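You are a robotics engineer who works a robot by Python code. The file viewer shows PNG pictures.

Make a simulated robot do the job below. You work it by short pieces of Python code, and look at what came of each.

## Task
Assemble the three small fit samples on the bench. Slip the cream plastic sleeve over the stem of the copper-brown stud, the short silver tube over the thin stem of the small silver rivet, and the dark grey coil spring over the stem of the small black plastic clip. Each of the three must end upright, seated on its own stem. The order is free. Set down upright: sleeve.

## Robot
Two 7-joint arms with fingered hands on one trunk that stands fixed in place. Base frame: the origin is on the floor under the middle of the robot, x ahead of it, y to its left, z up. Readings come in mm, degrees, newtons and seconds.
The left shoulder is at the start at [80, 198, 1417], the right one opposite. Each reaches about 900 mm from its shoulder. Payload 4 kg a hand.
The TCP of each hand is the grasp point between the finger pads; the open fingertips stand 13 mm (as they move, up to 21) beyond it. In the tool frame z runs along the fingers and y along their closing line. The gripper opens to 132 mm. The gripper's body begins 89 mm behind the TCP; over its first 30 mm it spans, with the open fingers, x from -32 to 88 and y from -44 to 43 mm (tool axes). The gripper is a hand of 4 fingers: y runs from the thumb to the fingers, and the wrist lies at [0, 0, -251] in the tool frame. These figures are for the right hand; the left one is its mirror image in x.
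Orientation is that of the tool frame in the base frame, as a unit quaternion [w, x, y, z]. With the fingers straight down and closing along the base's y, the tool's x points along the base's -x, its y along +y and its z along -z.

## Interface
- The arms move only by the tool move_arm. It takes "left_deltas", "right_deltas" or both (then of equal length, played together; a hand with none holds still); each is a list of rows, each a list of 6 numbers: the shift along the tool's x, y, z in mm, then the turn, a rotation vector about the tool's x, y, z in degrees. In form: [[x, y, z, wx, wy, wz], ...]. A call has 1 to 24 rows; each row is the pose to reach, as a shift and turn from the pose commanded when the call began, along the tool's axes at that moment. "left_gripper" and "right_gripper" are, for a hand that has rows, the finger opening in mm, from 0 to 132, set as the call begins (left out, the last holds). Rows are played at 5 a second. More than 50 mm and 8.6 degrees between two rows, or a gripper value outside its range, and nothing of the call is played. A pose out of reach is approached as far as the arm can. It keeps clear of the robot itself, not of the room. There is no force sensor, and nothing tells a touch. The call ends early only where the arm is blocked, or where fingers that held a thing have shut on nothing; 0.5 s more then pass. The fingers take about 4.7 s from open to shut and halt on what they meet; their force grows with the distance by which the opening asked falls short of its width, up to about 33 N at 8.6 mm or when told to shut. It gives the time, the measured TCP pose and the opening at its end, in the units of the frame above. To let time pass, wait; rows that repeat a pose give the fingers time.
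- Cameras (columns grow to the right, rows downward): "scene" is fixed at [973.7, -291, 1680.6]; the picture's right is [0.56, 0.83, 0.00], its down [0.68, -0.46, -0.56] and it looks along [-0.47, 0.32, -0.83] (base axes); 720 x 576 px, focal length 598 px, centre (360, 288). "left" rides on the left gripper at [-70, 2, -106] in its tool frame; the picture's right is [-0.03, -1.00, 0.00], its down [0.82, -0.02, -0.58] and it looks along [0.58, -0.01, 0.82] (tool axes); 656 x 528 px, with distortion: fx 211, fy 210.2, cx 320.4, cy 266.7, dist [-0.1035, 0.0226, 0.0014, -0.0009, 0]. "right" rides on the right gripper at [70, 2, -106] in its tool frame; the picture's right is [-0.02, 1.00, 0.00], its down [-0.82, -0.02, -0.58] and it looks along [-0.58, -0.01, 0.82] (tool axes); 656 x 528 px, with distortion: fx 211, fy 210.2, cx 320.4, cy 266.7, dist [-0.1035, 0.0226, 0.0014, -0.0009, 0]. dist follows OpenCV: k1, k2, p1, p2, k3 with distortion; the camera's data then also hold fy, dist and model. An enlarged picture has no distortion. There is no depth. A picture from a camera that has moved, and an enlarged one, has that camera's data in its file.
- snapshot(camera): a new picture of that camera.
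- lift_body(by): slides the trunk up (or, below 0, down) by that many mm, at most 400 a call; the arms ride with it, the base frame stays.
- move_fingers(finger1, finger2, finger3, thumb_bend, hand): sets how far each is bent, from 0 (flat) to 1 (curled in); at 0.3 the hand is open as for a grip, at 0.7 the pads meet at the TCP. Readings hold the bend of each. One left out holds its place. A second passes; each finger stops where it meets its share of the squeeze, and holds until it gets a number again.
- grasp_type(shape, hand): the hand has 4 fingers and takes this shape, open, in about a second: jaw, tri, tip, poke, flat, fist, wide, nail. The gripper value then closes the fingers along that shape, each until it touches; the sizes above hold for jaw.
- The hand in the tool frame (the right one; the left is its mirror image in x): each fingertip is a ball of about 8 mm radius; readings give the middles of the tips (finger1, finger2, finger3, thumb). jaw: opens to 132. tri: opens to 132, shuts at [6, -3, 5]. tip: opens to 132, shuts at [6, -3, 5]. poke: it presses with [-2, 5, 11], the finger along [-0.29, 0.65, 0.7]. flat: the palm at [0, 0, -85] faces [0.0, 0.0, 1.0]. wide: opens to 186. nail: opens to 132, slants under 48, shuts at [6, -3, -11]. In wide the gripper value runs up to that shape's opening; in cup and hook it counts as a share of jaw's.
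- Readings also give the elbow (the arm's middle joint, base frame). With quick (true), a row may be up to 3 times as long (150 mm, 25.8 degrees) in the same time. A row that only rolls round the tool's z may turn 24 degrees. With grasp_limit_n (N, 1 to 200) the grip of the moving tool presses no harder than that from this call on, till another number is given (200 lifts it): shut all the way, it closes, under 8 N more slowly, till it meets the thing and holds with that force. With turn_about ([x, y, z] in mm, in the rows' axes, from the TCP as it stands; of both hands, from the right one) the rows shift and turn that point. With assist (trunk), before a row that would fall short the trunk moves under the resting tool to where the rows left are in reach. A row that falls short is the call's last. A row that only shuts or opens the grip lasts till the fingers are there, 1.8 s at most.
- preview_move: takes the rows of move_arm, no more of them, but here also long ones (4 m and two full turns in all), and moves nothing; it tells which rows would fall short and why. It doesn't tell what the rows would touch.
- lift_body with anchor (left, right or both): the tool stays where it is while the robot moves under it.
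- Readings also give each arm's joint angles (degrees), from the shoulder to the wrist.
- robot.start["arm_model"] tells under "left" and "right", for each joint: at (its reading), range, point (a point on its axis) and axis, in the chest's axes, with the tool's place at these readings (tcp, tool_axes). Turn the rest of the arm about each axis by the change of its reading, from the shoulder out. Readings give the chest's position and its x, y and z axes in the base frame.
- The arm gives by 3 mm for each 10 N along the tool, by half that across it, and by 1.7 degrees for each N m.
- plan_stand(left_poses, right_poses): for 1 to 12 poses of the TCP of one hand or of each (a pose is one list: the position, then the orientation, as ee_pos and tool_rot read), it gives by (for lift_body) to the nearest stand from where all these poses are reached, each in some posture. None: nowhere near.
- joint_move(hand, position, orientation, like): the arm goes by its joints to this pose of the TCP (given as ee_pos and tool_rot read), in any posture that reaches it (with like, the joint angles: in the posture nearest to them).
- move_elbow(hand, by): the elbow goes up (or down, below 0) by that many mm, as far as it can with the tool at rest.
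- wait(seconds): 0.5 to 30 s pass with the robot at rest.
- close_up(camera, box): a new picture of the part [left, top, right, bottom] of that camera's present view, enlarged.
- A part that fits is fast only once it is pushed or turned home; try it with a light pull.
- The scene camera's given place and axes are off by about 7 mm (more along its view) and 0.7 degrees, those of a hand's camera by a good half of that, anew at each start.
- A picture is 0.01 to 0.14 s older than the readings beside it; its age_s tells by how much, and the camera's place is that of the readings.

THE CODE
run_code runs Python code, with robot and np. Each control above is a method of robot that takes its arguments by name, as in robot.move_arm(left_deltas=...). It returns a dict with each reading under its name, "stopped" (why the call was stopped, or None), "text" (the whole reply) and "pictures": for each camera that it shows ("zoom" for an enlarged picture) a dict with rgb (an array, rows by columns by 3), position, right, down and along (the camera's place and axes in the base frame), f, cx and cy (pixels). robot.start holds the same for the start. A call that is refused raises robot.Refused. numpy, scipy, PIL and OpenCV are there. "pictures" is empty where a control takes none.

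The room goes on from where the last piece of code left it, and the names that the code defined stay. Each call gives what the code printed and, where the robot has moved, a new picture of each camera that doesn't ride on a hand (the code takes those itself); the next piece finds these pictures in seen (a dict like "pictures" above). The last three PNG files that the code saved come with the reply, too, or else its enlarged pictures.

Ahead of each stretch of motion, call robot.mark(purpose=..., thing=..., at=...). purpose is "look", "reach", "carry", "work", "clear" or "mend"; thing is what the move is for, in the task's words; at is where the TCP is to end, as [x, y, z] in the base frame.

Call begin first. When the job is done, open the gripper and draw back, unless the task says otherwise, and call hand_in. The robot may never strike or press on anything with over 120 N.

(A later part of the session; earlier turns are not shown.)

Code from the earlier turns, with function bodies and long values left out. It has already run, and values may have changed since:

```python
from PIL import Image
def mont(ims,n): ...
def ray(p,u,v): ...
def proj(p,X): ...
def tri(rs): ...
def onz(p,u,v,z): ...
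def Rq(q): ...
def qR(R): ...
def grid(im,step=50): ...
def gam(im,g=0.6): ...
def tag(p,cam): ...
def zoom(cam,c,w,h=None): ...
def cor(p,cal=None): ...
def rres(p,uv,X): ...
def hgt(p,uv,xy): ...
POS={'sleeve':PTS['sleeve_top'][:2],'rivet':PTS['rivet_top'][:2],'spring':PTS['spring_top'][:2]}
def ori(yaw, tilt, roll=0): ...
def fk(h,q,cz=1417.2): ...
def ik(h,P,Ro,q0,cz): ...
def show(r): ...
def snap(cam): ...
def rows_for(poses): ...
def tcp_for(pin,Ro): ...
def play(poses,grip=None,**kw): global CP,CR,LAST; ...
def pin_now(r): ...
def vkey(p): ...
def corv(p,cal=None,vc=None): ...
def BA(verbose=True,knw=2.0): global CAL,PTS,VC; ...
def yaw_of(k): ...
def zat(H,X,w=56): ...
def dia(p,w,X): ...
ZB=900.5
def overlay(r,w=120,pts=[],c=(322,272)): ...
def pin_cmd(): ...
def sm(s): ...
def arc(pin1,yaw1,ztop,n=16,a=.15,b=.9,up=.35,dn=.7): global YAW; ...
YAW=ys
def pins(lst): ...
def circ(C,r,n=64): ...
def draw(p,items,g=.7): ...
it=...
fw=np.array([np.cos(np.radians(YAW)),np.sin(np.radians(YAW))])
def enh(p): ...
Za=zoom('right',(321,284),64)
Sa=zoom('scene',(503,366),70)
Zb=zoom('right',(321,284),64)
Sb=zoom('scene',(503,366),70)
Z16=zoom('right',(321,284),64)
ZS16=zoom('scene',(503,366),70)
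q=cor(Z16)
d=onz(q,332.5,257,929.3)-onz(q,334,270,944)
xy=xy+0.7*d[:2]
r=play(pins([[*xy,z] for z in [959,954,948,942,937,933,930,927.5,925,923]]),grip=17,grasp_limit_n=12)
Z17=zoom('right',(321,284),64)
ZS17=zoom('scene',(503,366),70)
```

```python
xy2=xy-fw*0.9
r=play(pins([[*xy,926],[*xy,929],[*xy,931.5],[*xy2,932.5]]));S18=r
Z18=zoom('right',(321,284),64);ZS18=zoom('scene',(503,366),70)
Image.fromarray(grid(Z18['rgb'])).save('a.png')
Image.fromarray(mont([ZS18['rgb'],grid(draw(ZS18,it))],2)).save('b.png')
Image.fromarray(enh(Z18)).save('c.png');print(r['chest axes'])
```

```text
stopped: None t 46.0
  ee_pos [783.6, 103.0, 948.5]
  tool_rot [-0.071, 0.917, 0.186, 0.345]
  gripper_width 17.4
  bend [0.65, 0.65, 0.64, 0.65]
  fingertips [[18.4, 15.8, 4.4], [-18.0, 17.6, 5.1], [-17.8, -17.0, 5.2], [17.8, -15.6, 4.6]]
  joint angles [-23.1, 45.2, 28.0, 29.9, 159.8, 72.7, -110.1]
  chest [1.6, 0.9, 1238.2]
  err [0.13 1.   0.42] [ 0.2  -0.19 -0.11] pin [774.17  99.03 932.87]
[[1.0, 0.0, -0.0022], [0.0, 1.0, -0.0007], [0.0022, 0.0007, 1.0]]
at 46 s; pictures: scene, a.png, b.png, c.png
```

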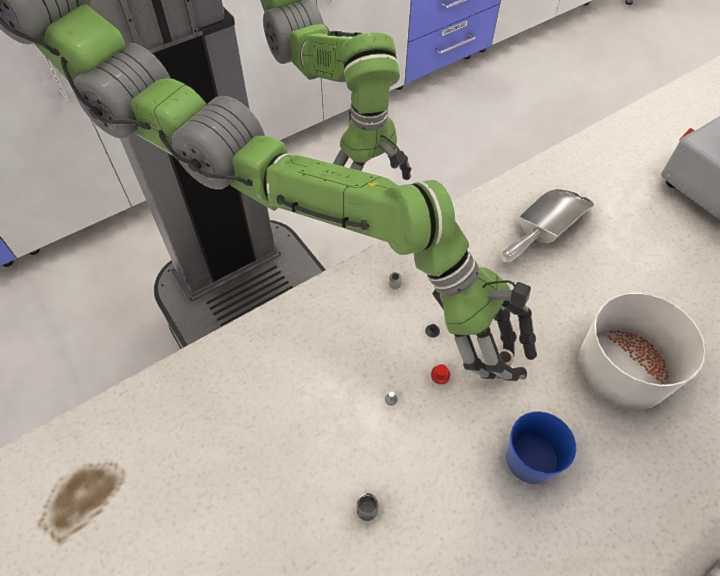

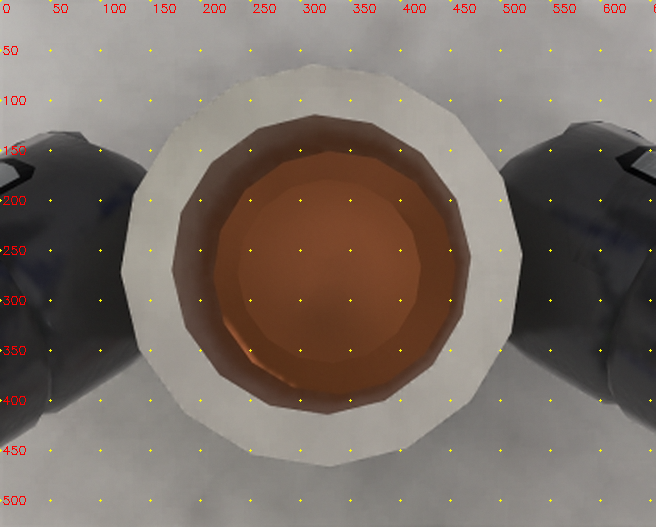

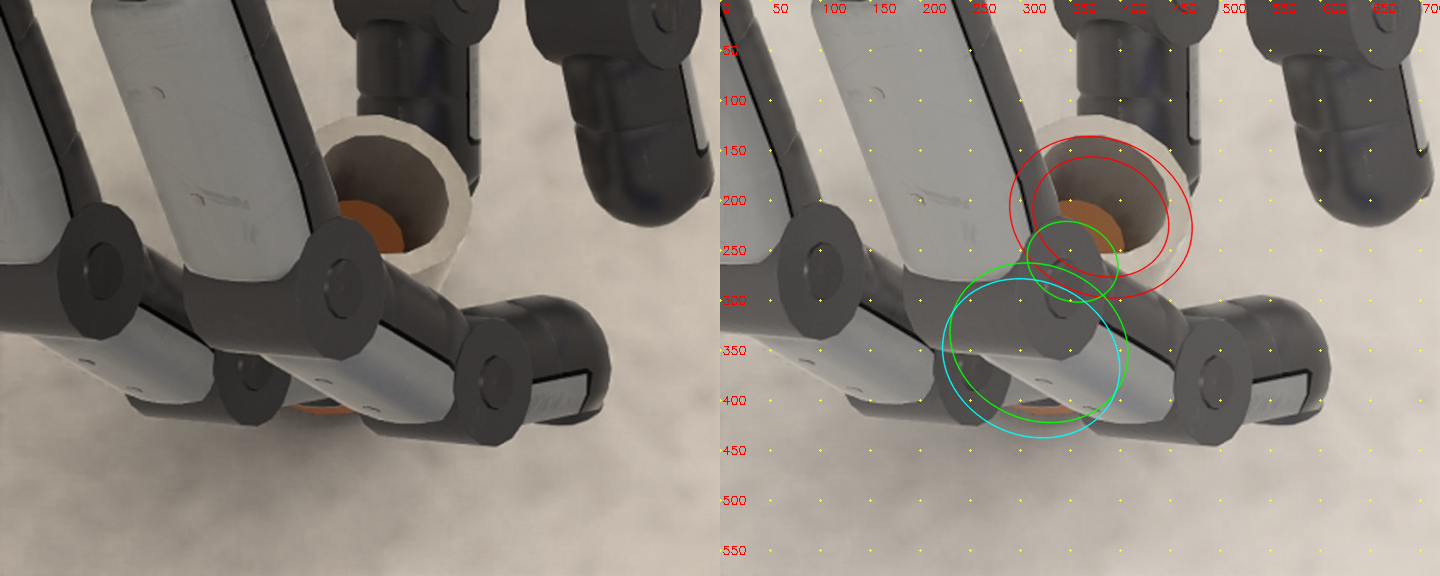

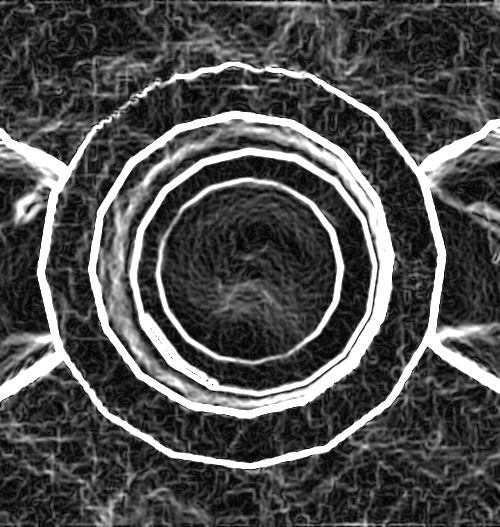

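```python
robot.mark(purpose='carry',thing='cream plastic sleeve',at=[784,102,943])
r=play(pins([[*xy2,z] for z in [930.5,928.8,927.6,927]]));print(r['chest axes'])
Sa=zoom('scene',(503,366),70)
robot.mark(purpose='clear',thing='cream plastic sleeve',at=[784,102,978])
r=play(pins([pin_cmd()]),grip=36)
Z19=zoom('right',(321,284),64);ZS19=zoom('scene',(503,366),70)
Image.fromarray(grid(Z19['rgb'])).save('a.png')
Image.fromarray(mont([grid(draw(Sa,it)),grid(draw(ZS19,it))],2)).save('b.png')
```

```text
stopped: None t 46.9
  ee_pos [782.9, 102.7, 943.5]
  tool_rot [-0.07, 0.917, 0.186, 0.344]
  gripper_width 17.3
  bend [0.65, 0.65, 0.64, 0.65]
  fingertips [[18.4, 15.8, 4.4], [-18.0, 17.6, 5.1], [-18.0, -16.8, 6.3], [17.8, -15.6, 4.6]]
  joint angles [-23.1, 45.4, 27.2, 29.7, 160.1, 71.7, -109.8]
  chest [1.6, 0.9, 1238.2]
  err [-0.57  0.7   0.92] [ 0.07 -0.11 -0.14] pin [773.44  98.7  927.89]
[[1.0, 0.0, -0.0023], [0.0, 1.0, -0.0007], [0.0023, 0.0007, 1.0]]
stopped: None t 47.9
  ee_pos [784.5, 103.4, 942.9]
  tool_rot [-0.07, 0.918, 0.186, 0.345]
  gripper_width 37.2
  bend [0.59, 0.6, 0.6, 0.59]
  fingertips [[18.1, 26.4, 4.7], [-17.9, 25.6, 3.9], [-17.2, -25.3, 3.9], [18.0, -26.8, 5.6]]
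  joint angles [-23.1, 45.4, 27.2, 29.7, 160.2, 71.7, -109.8]
  chest [1.5, 0.9, 1238.2]
  err [1.03 1.4  0.32] [ 0.09 -0.18 -0.17] pin [775.06  99.41 927.28]
at 48 s; pictures: scene, a.png, b.png
```

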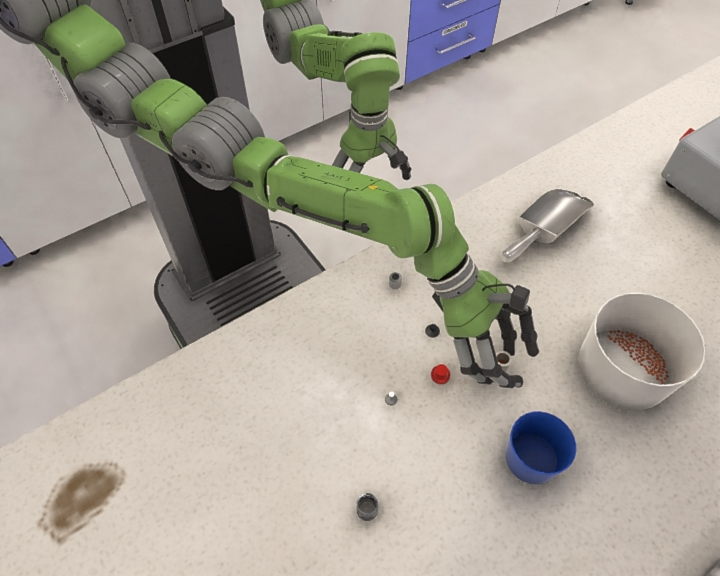

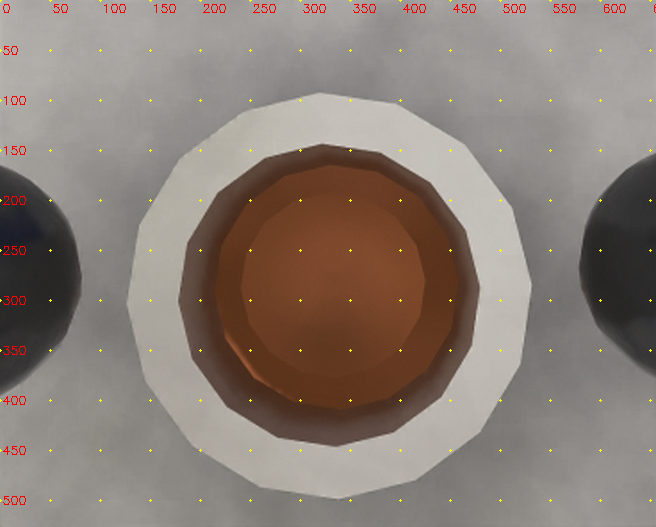

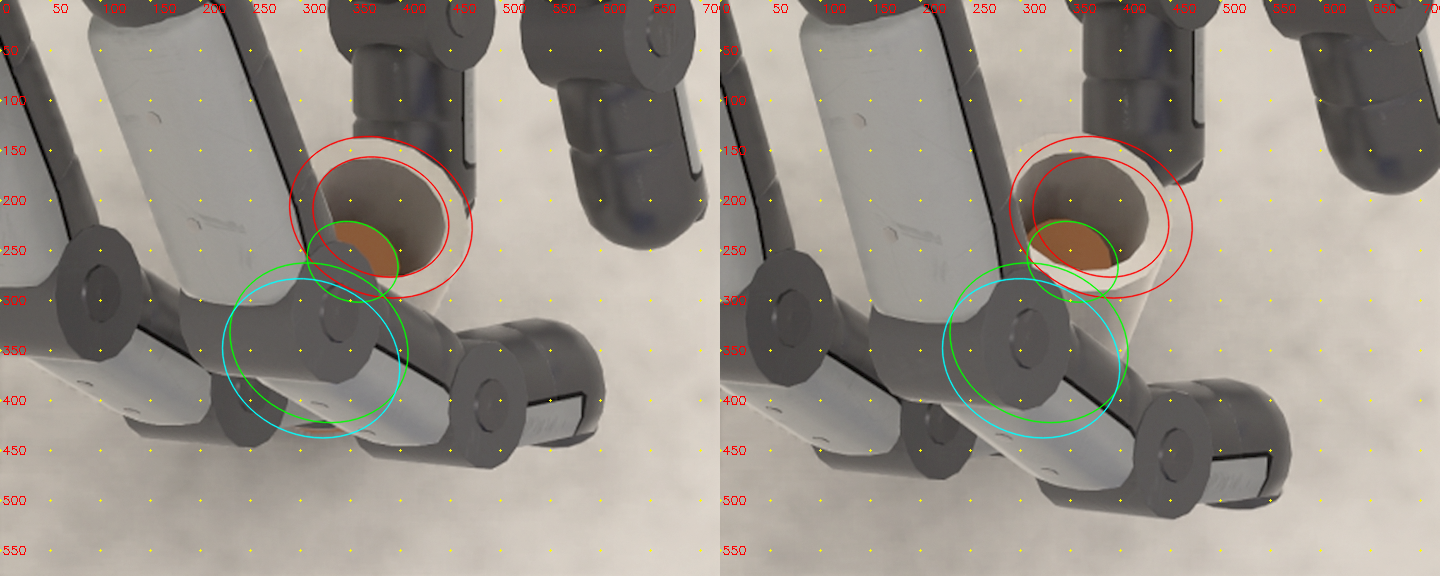

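```python
a=[zoom('right',(321,284),64) for i in range(2)];b=[zoom('scene',(503,366),70) for i in range(2)]
Image.fromarray(mont([grid(x['rgb']) for x in a],2)).save('a.png')
Image.fromarray(mont([grid(draw(x,it)) for x in b],2)).save('b.png')
```

```text
at 48 s; pictures: a.png, b.png
```

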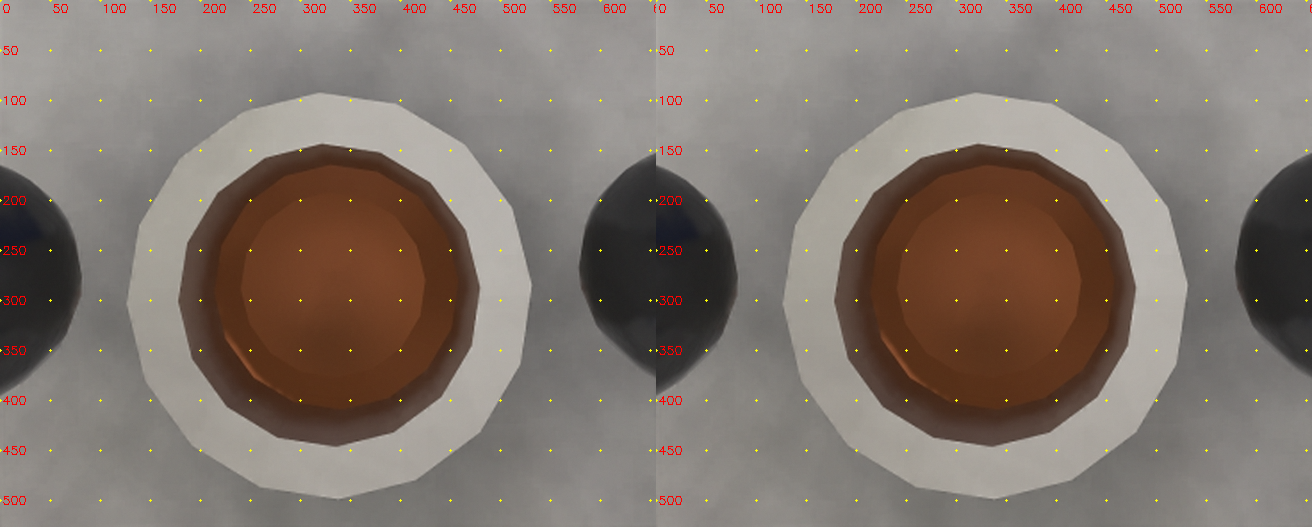

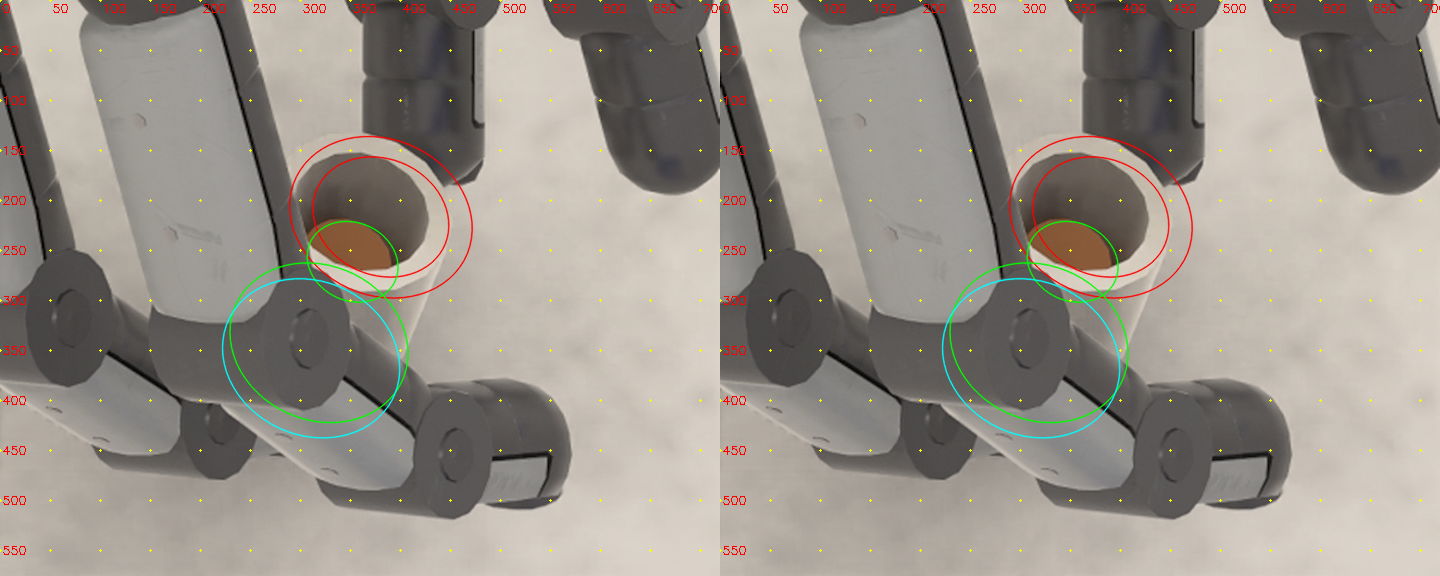

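```python
robot.wait(seconds=1)
a=zoom('right',(321,284),64);b=zoom('scene',(503,366),70)
Image.fromarray(grid(a['rgb'])).save('a.png')
Image.fromarray(grid(draw(b,it))).save('b.png')
Image.fromarray(mont([enh(Z18),enh(Z19),enh(a)],3)).save('c.png')
```

```text
at 49 s; pictures: scene, a.png, b.png, c.png
```

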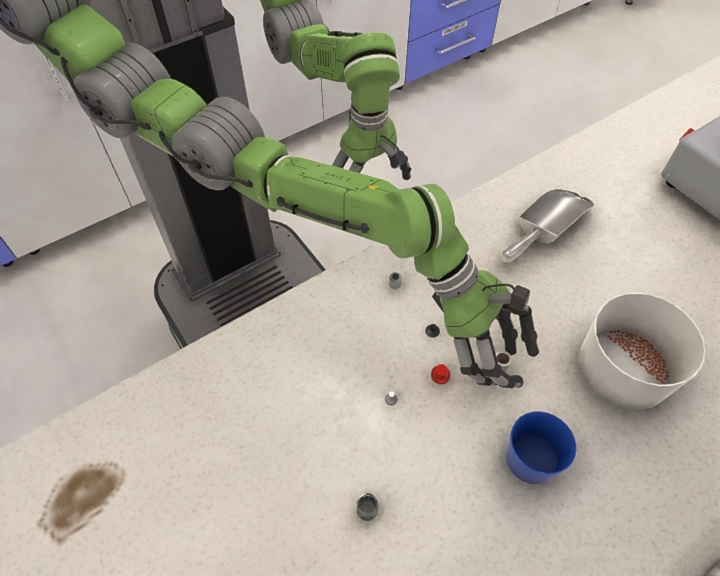

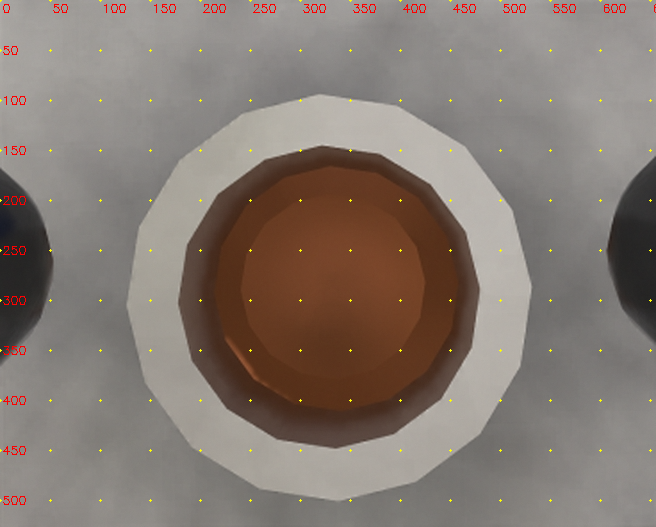

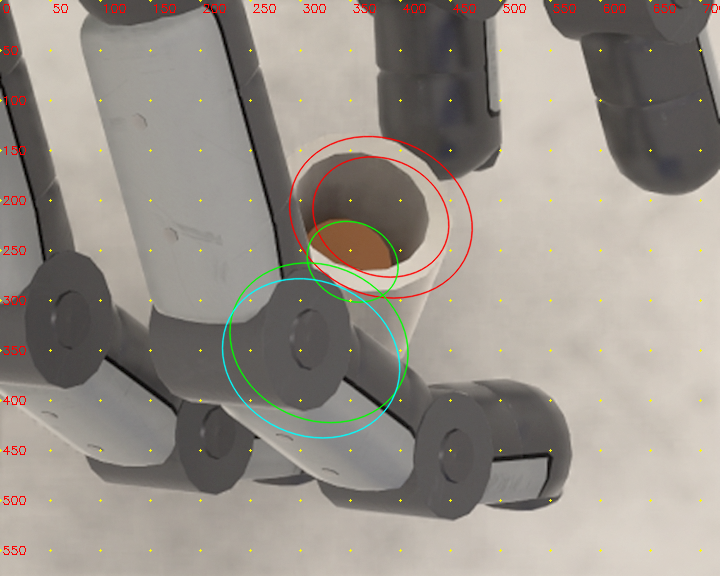

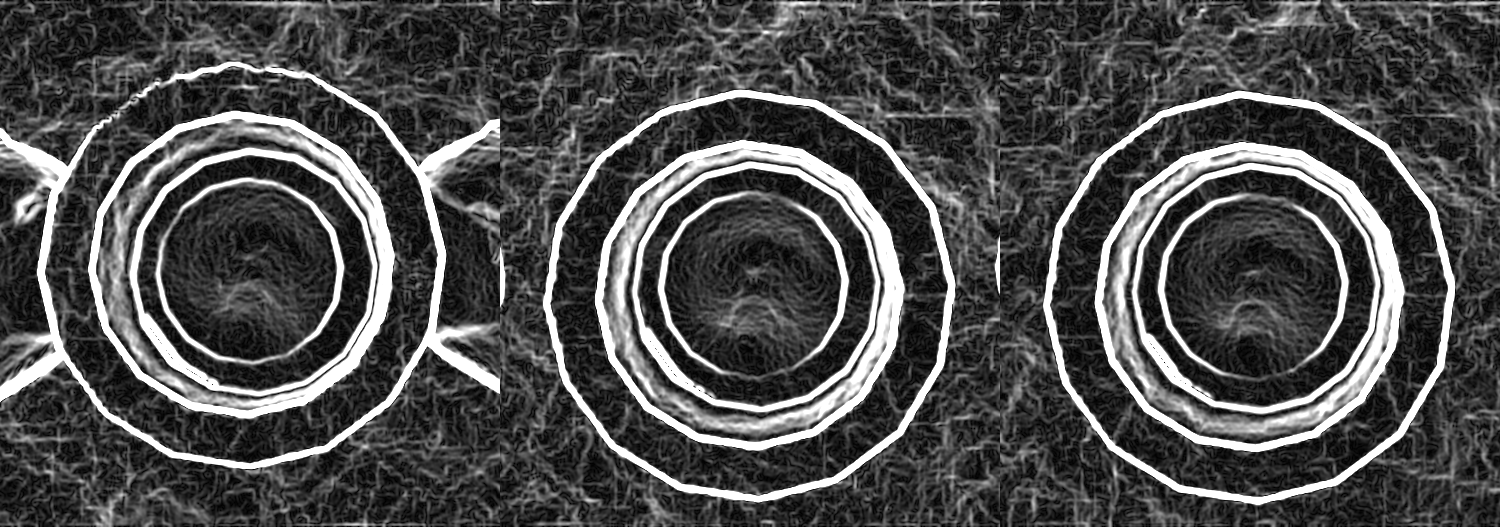

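```python
robot.mark(purpose='reach',thing='short silver tube',at=[577,71,929])
poses=arc([*POS['tube'],940],YAW,968,n=16,a=.22,b=.9,up=.3,dn=.68)
print(robot.preview_move(right_deltas=rows_for(poses))['text'])
r=play(poses);S20=r
Z20,im2=overlay(r,w=90,c=(321,284),pts=[PTS['tube_top']]);Image.fromarray(im2).save('a.png')
ZSs=zoom('scene',(503,366),70)
Image.fromarray(mont([ZSs['rgb'],zoom('scene',(395,275),90)['rgb']],2)).save('b.png')
H20=snap('right');Zs=zat(H20,[*POS['stud'],922],70);Image.fromarray(Zs['rgb']).save('c.png')
```

```text
every row is in reach
right fingertips at the last pose, as now bent (base frame): [[602.0, 54.0, 964.0], [578.0, 44.0, 940.0], [557.0, 91.0, 940.0], [582.0, 102.0, 964.0]]
stopped: None t 52.4
  ee_pos [577.3, 71.3, 958.1]
  tool_rot [-0.069, 0.917, 0.188, 0.344]
  gripper_width 37.1
  bend [0.59, 0.59, 0.59, 0.59]
  fingertips [[18.1, 26.4, 4.7], [-17.8, 25.6, 4.9], [-17.5, -26.7, 5.4], [18.0, -26.8, 5.6]]
  joint angles [-30.8, -10.1, 64.2, 70.5, 143.6, 100.9, -114.9]
  chest [1.7, 0.2, 1237.6]
  err [-0.03 -0.26  2.52] [-0.11 -0.15  0.03] pin [567.86  67.22 942.5 ]
at 52 s; pictures: scene, a.png, b.png, c.png
```

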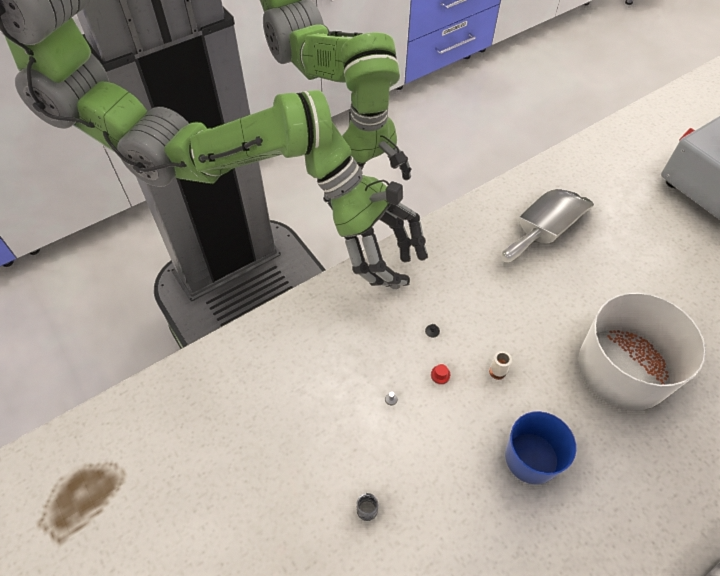

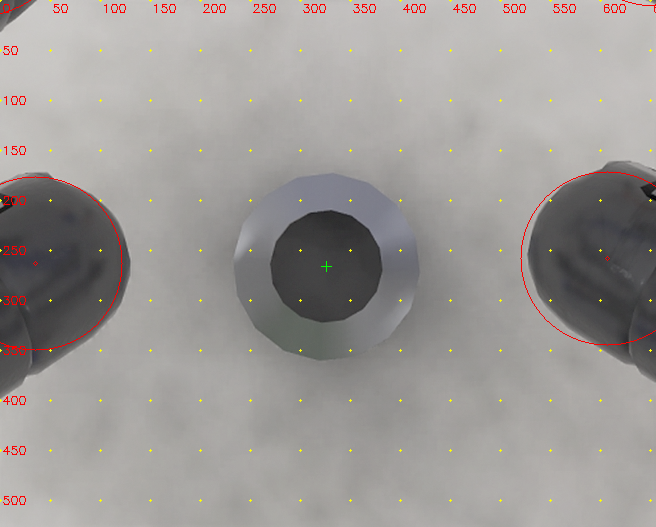

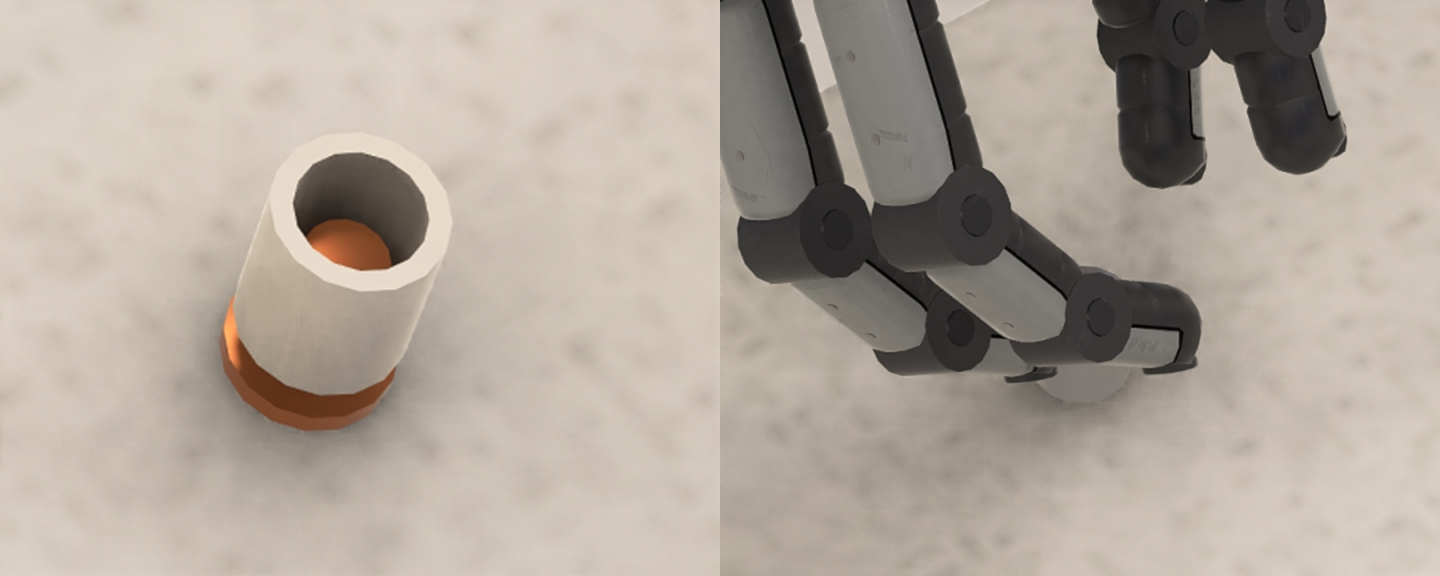

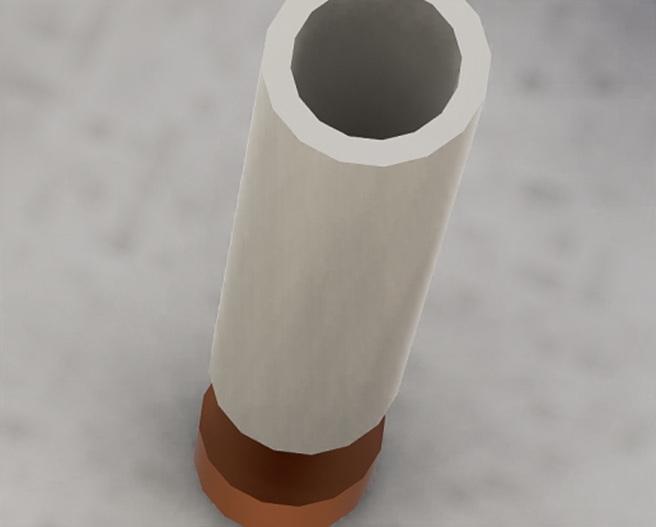

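```python
def fwl(): return np.array([np.cos(np.radians(YAW)),np.sin(np.radians(YAW))]),np.array([-np.sin(np.radians(YAW)),np.cos(np.radians(YAW))])
fw,lf=fwl()
print('depth check',cor(Z20)['position'][2]-11.77*Z20['f']/112, cor(Z20)['position'][2]-19.7*Z20['f']/187)
xy=pin_cmd()[:2]+0.5*lf-0.5*fw
r=play(pins([[*xy,z] for z in [936,929,921,915.5,913,912.3]]));S21=r
Z21,im2=overlay(r,w=90,c=(321,284),pts=[PTS['tube_top']]);Image.fromarray(im2).save('a.png')
Image.fromarray(zoom('scene',(395,275),90)['rgb']).save('b.png')
```

```text
depth check 922.1841604422118 921.7910933585601
stopped: None t 53.9
  ee_pos [575.8, 72.3, 926.4]
  tool_rot [-0.069, 0.917, 0.188, 0.344]
  gripper_width 37.1
  bend [0.59, 0.59, 0.59, 0.59]
  fingertips [[18.1, 26.4, 4.7], [-17.8, 25.6, 4.9], [-17.5, -26.7, 5.4], [18.0, -26.8, 5.6]]
  joint angles [-30.8, -11.3, 60.9, 71.4, 145.7, 96.0, -112.4]
  chest [1.6, 0.1, 1237.6]
  err [-0.88  0.48 -1.48] [-0.11 -0.15  0.03] pin [566.36  68.22 910.8 ]
at 54 s; pictures: scene, a.png, b.png
```

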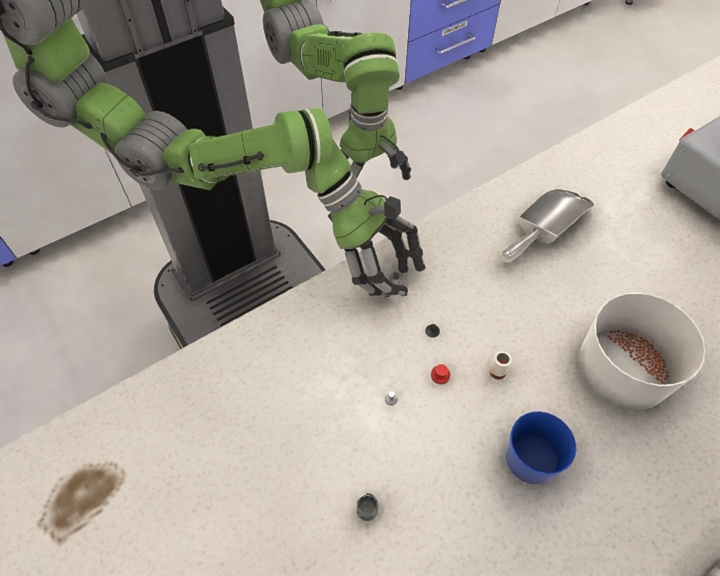

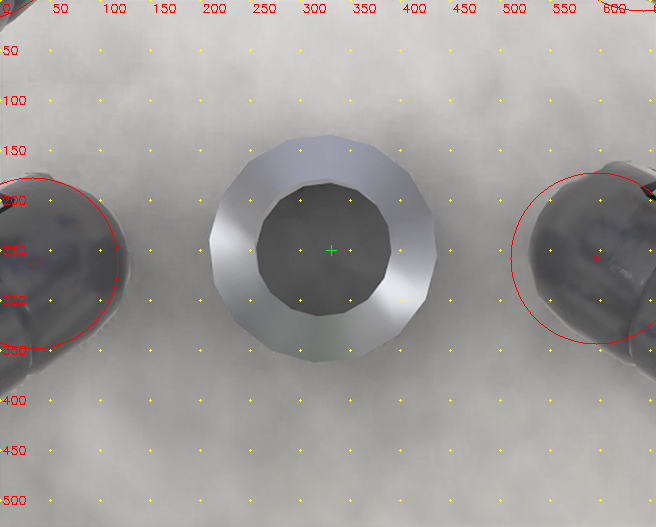

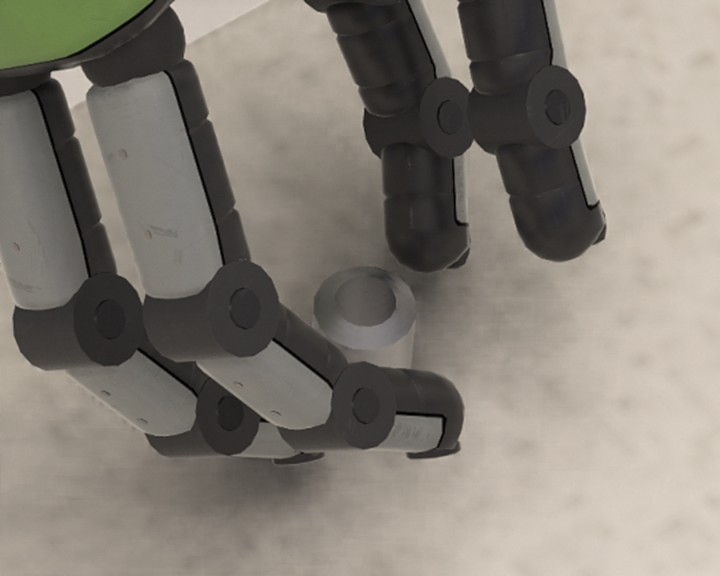

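```python
xy=pin_cmd()[:2]+0.3*lf+1.0*fw
r=play(pins([[*xy,913.5]]*2),grip=13,grasp_limit_n=7);S22=r
Z22,im2=overlay(r,w=64,c=(321,284),pts=[PTS['tube_top']]);Image.fromarray(im2).save('a.png')
Image.fromarray(zoom('scene',(395,275),90)['rgb']).save('b.png')
```

```text
stopped: None t 55.5
  ee_pos [577.3, 72.3, 929.0]
  tool_rot [-0.069, 0.917, 0.188, 0.344]
  gripper_width 15.1
  bend [0.72, 0.66, 0.66, 0.66]
  fingertips [[18.0, 5.4, 1.1], [-17.7, 14.5, 4.3], [-17.6, -15.1, 5.0], [18.1, -8.5, 1.9]]
  joint angles [-30.8, -10.8, 60.9, 71.0, 145.7, 96.1, -112.5]
  chest [1.4, 0.1, 1237.6]
  err [-0.18 -0.19 -0.08] [-0.11 -0.15  0.03] pin [567.86  68.22 913.4 ]
at 56 s; pictures: scene, a.png, b.png
```

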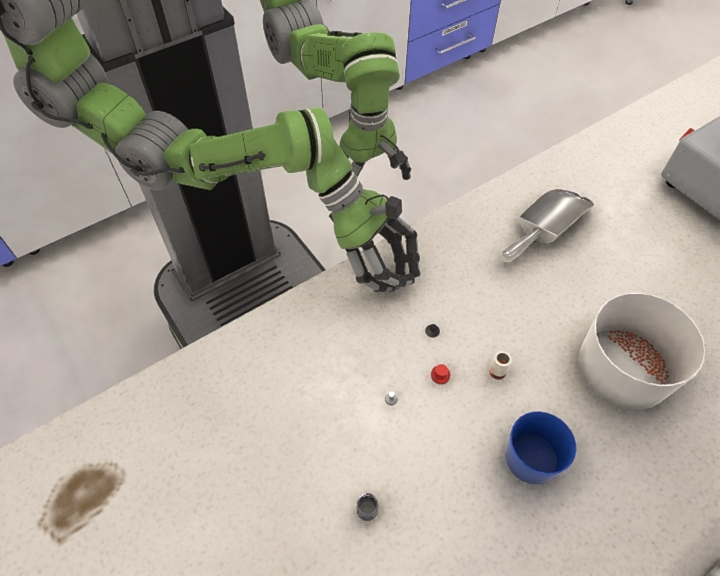

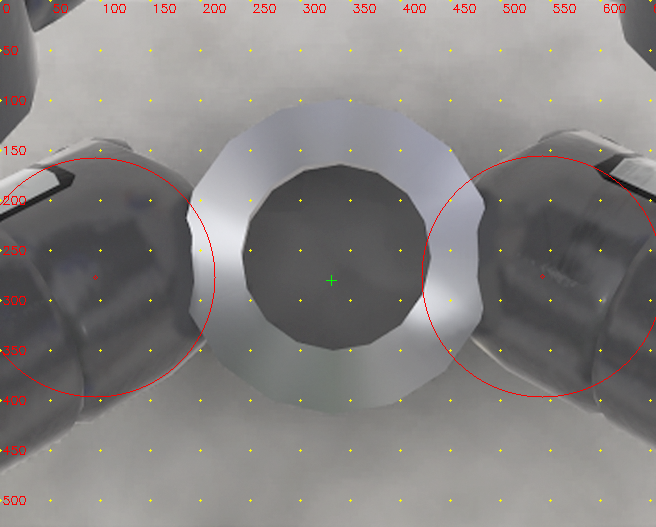

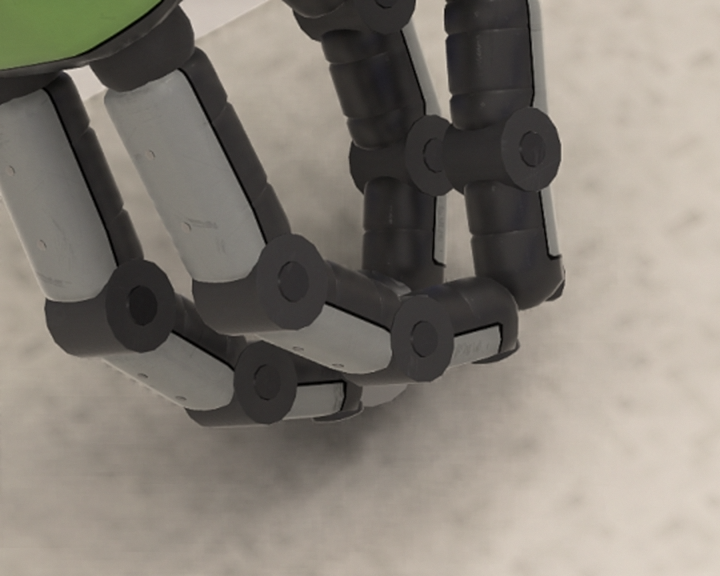

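```python
poses=arc([*POS['rivet'],939],5.,950,n=15)
print(robot.preview_move(right_deltas=rows_for(poses))['text'])
robot.mark(purpose='carry',thing='short silver tube',at=[float(round(v)) for v in tcp_for([*POS['rivet'],918],poses[-1][1])])
r=play(poses);YAW=5.;S23=r;fw,lf=fwl()
Z23,im=overlay(r,w=64,c=(321,284),pts=[PTS['rivet_top']]);Image.fromarray(im).save('a.png')
itr=[(PTS['rivet_top'],3.55,(0,255,0)),([*POS['rivet'],ZB],8.9,(0,255,255))]
ZS23=zoom('scene',(392,392),70)
Image.fromarray(grid(draw(ZS23,itr))).save('b.png');print(r['chest axes'])
```

```text
every row is in reach
right fingertips at the last pose, as now bent (base frame): [[745.0, -55.0, 966.0], [721.0, -67.0, 940.0], [719.0, -37.0, 939.0], [745.0, -41.0, 965.0]]
stopped: None t 59.2
  ee_pos [731.3, -50.4, 954.7]
  tool_rot [-0.016, 0.935, 0.043, 0.351]
  gripper_width 12.2
  bend [0.66, 0.65, 0.65, 0.66]
  fingertips [[18.4, 13.4, 4.5], [-17.6, 15.0, 7.0], [-17.9, -14.7, 6.3], [17.3, -14.3, 5.0]]
  joint angles [-15.2, 15.9, 50.0, 50.8, 146.2, 90.8, -107.6]
  chest [3.6, 0.5, 1237.3]
  err [0.38 1.   0.12] [-0.   -0.15  0.26] pin [721.08 -51.35 939.09]
[[1.0, 0.0, -0.002], [0.0, 1.0, -0.0003], [0.002, 0.0003, 1.0]]
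at 59 s; pictures: scene, a.png, b.png
```

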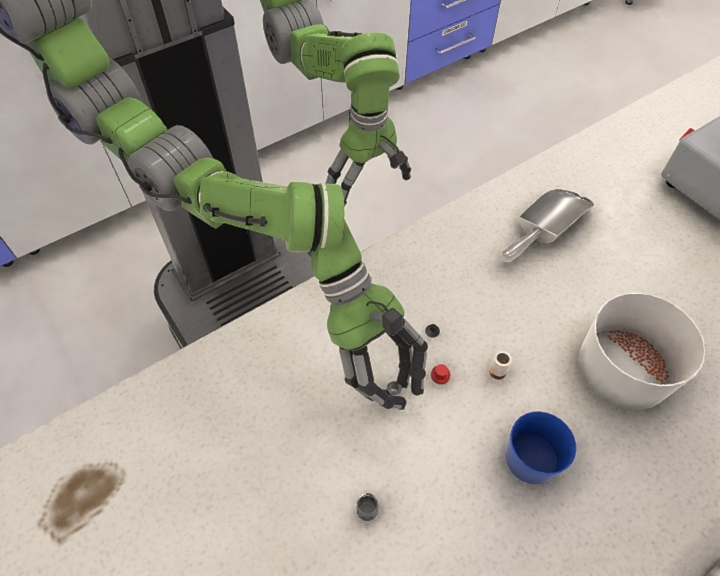

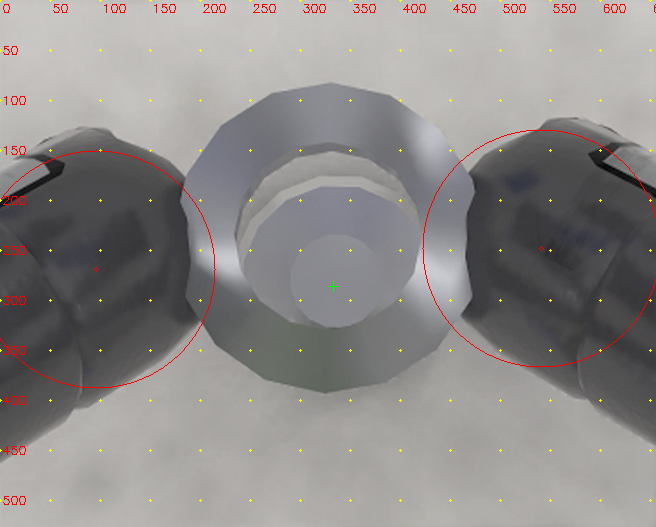

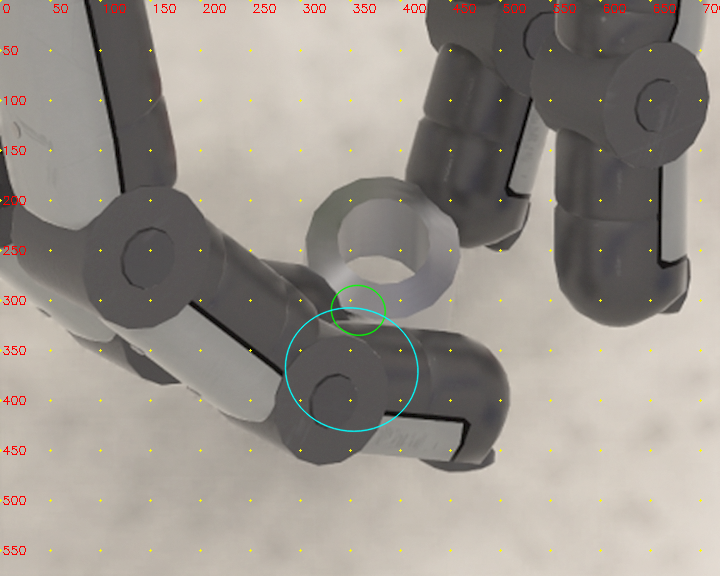

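```python
xy=pin_cmd()[:2]-0.25*lf-2.4*fw
r=play(pins([[*xy,z] for z in [938,936,933,929,925,922,919.5,917.5,916]]));S24=r
Z24,im=overlay(r,w=64,c=(321,284),pts=[PTS['rivet_top']]);Image.fromarray(im).save('a.png')
ZS24=zoom('scene',(392,392),70)
Image.fromarray(grid(draw(ZS24,itr))).save('b.png');print(r['chest axes'])
Image.fromarray(mont([enh(Z23),enh(Z24)],2)).save('c.png')
```

```text
stopped: None t 61.3
  ee_pos [728.7, -52.1, 933.9]
  tool_rot [-0.015, 0.935, 0.042, 0.351]
  gripper_width 12.9
  bend [0.66, 0.66, 0.66, 0.66]
  fingertips [[18.4, 13.4, 4.5], [-18.5, 14.7, 5.7], [-18.3, -15.3, 5.1], [17.3, -14.3, 5.0]]
  joint angles [-15.2, 14.2, 48.6, 51.7, 147.2, 88.0, -106.2]
  chest [1.3, 0.5, 1237.2]
  err [ 0.15 -0.24  2.32] [-0.07 -0.16  0.11] pin [718.48 -53.04 918.29]
[[1.0, 0.0, -0.0015], [0.0, 1.0, -0.0004], [0.0015, 0.0004, 1.0]]
at 61 s; pictures: scene, a.png, b.png, c.png
```

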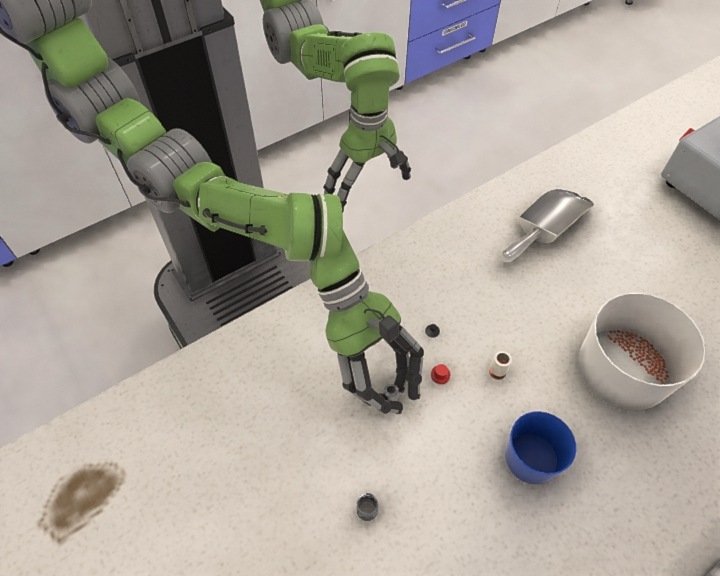

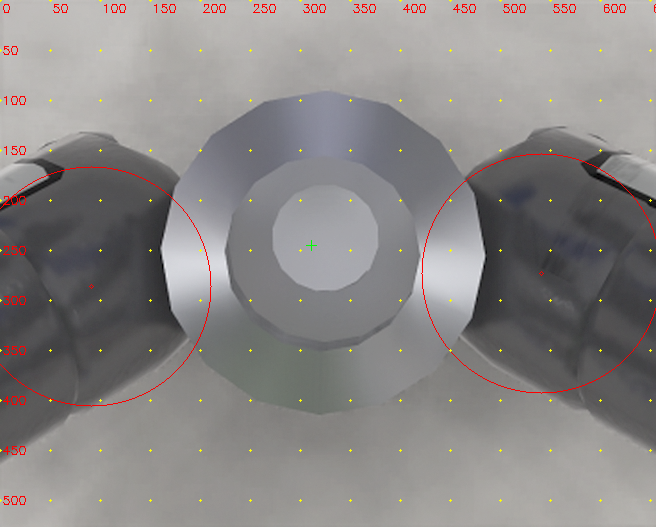

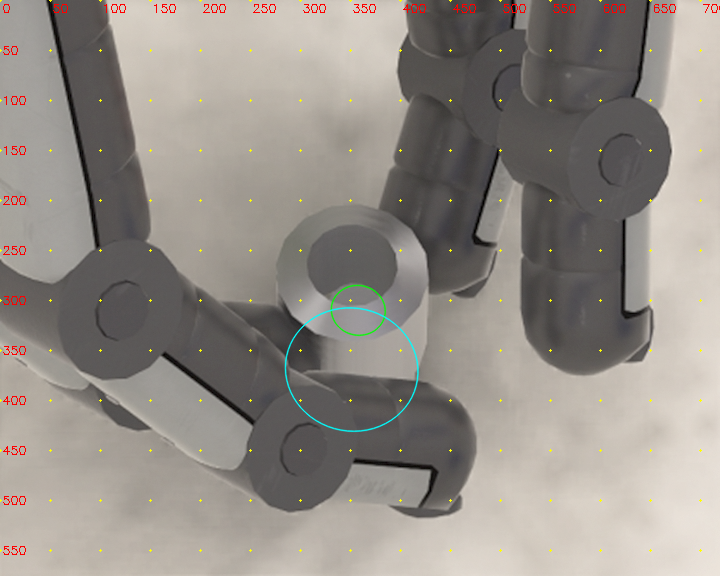

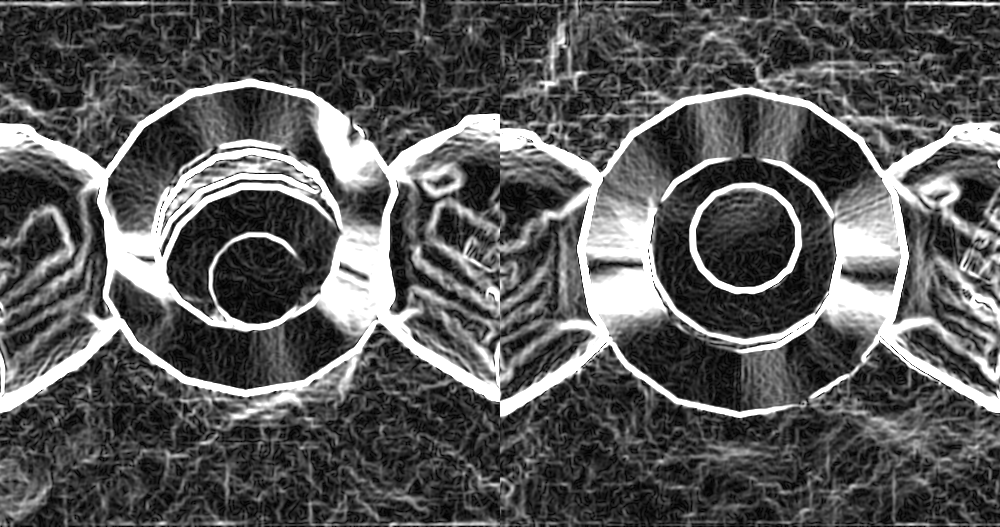

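```python
X=tri([ray(cor(Z24),322.5,254),ray(cor(ZS24),352.5,266)]);print(X)
print(tri([ray(cor(Z23),328,235),ray(cor(ZS23),384,239)]))
print('hover diam', cor(Z23)['position'][2]-11.77*Z23['f']/186,'now',cor(Z24)['position'][2]-11.77*Z24['f']/194,cor(Z24)['position'][2]-7.11*Z24['f']/106)
print(LAST['left_ee_pos'])
Lp=snap('left');Image.fromarray(Lp['rgb']).save('a.png')
print(proj(cor(Lp),[[*POS['rivet'],910],[*POS['stud'],910]]))
```

```text
(array([719.86, -53.31, 932.87]), [np.float64(0.032411541957673665), np.float64(0.03241154195788758)])
(array([723.77, -52.  , 946.41]), [np.float64(0.0007689656496485773), np.float64(0.0007689656496484244)])
hover diam 945.6405787920974 now 930.7827783923548 917.1937888961478
[349.3, 169.4, 876.4]
[[-564.57 1315.03]
 [ 191.44  749.74]]
at 61 s; pictures: a.png
```

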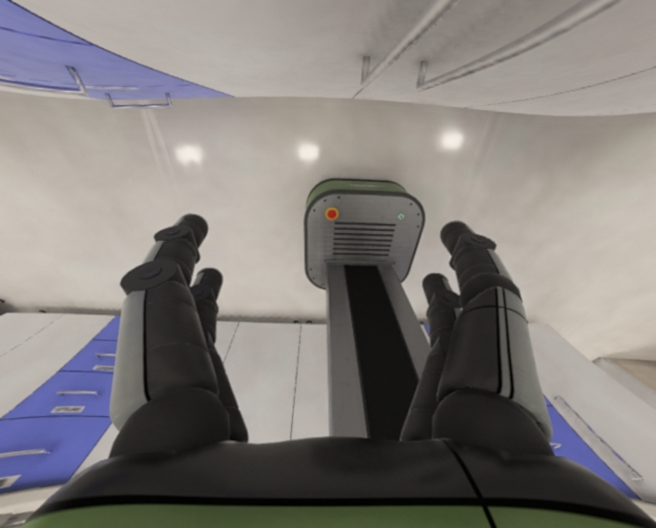

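```python
robot.mark(purpose='work',thing='short silver tube',at=[729,-52,930])
xy=xy+0.6*fw
r=play(pins([[*xy,z] for z in [916,915.2,914.4,913.6]]),grip=13,grasp_limit_n=12);print(r['chest axes'])
Z25=zoom('right',(321,284),64);ZS25=zoom('scene',(392,392),70)
zc=pin_now(r)[2]
r=play(pins([[*xy,z] for z in [915.5,917.5,919.5,920.5]]));print(r['chest axes'])
Z26=zoom('right',(321,284),64);ZS26=zoom('scene',(392,392),70)
Image.fromarray(mont([grid(Z25['rgb']),grid(Z26['rgb'])],2)).save('a.png')
Image.fromarray(mont([grid(draw(ZS25,itr)),grid(draw(ZS26,itr))],2)).save('b.png')
Image.fromarray(mont([enh(Z25),enh(Z26)],2)).save('c.png')
```

```text
stopped: None t 62.2
  ee_pos [728.9, -52.0, 933.4]
  tool_rot [-0.015, 0.935, 0.041, 0.352]
  gripper_width 12.2
  bend [0.66, 0.66, 0.66, 0.66]
  fingertips [[18.4, 13.4, 4.5], [-18.5, 15.5, 5.0], [-18.3, -15.3, 5.1], [17.3, -14.3, 5.0]]
  joint angles [-15.2, 14.3, 48.5, 51.7, 147.4, 87.7, -106.1]
  chest [0.8, 0.7, 1237.2]
  err [-0.25 -0.2   4.22] [-0.02 -0.26  0.  ] pin [718.71 -52.91 917.77]
[[1.0, 0.0001, -0.0011], [-0.0001, 1.0, -0.0005], [0.0011, 0.0005, 1.0]]
stopped: None t 63.4
  ee_pos [729.1, -52.4, 936.5]
  tool_rot [-0.015, 0.935, 0.042, 0.351]
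  gripper_width 12.1
  bend [0.66, 0.65, 0.66, 0.66]
  fingertips [[18.4, 13.4, 4.5], [-18.5, 15.5, 5.0], [-18.3, -15.3, 5.1], [17.3, -14.3, 5.0]]
  joint angles [-15.2, 14.5, 48.7, 51.6, 147.2, 88.4, -106.5]
  chest [1.8, 0.5, 1237.2]
  err [-0.05 -0.6   0.42] [-0.07 -0.16  0.11] pin [718.88 -53.34 920.89]
[[1.0, 0.0, -0.0019], [0.0, 1.0, -0.0003], [0.0019, 0.0003, 1.0]]
at 63 s; pictures: scene, a.png, b.png, c.png
```

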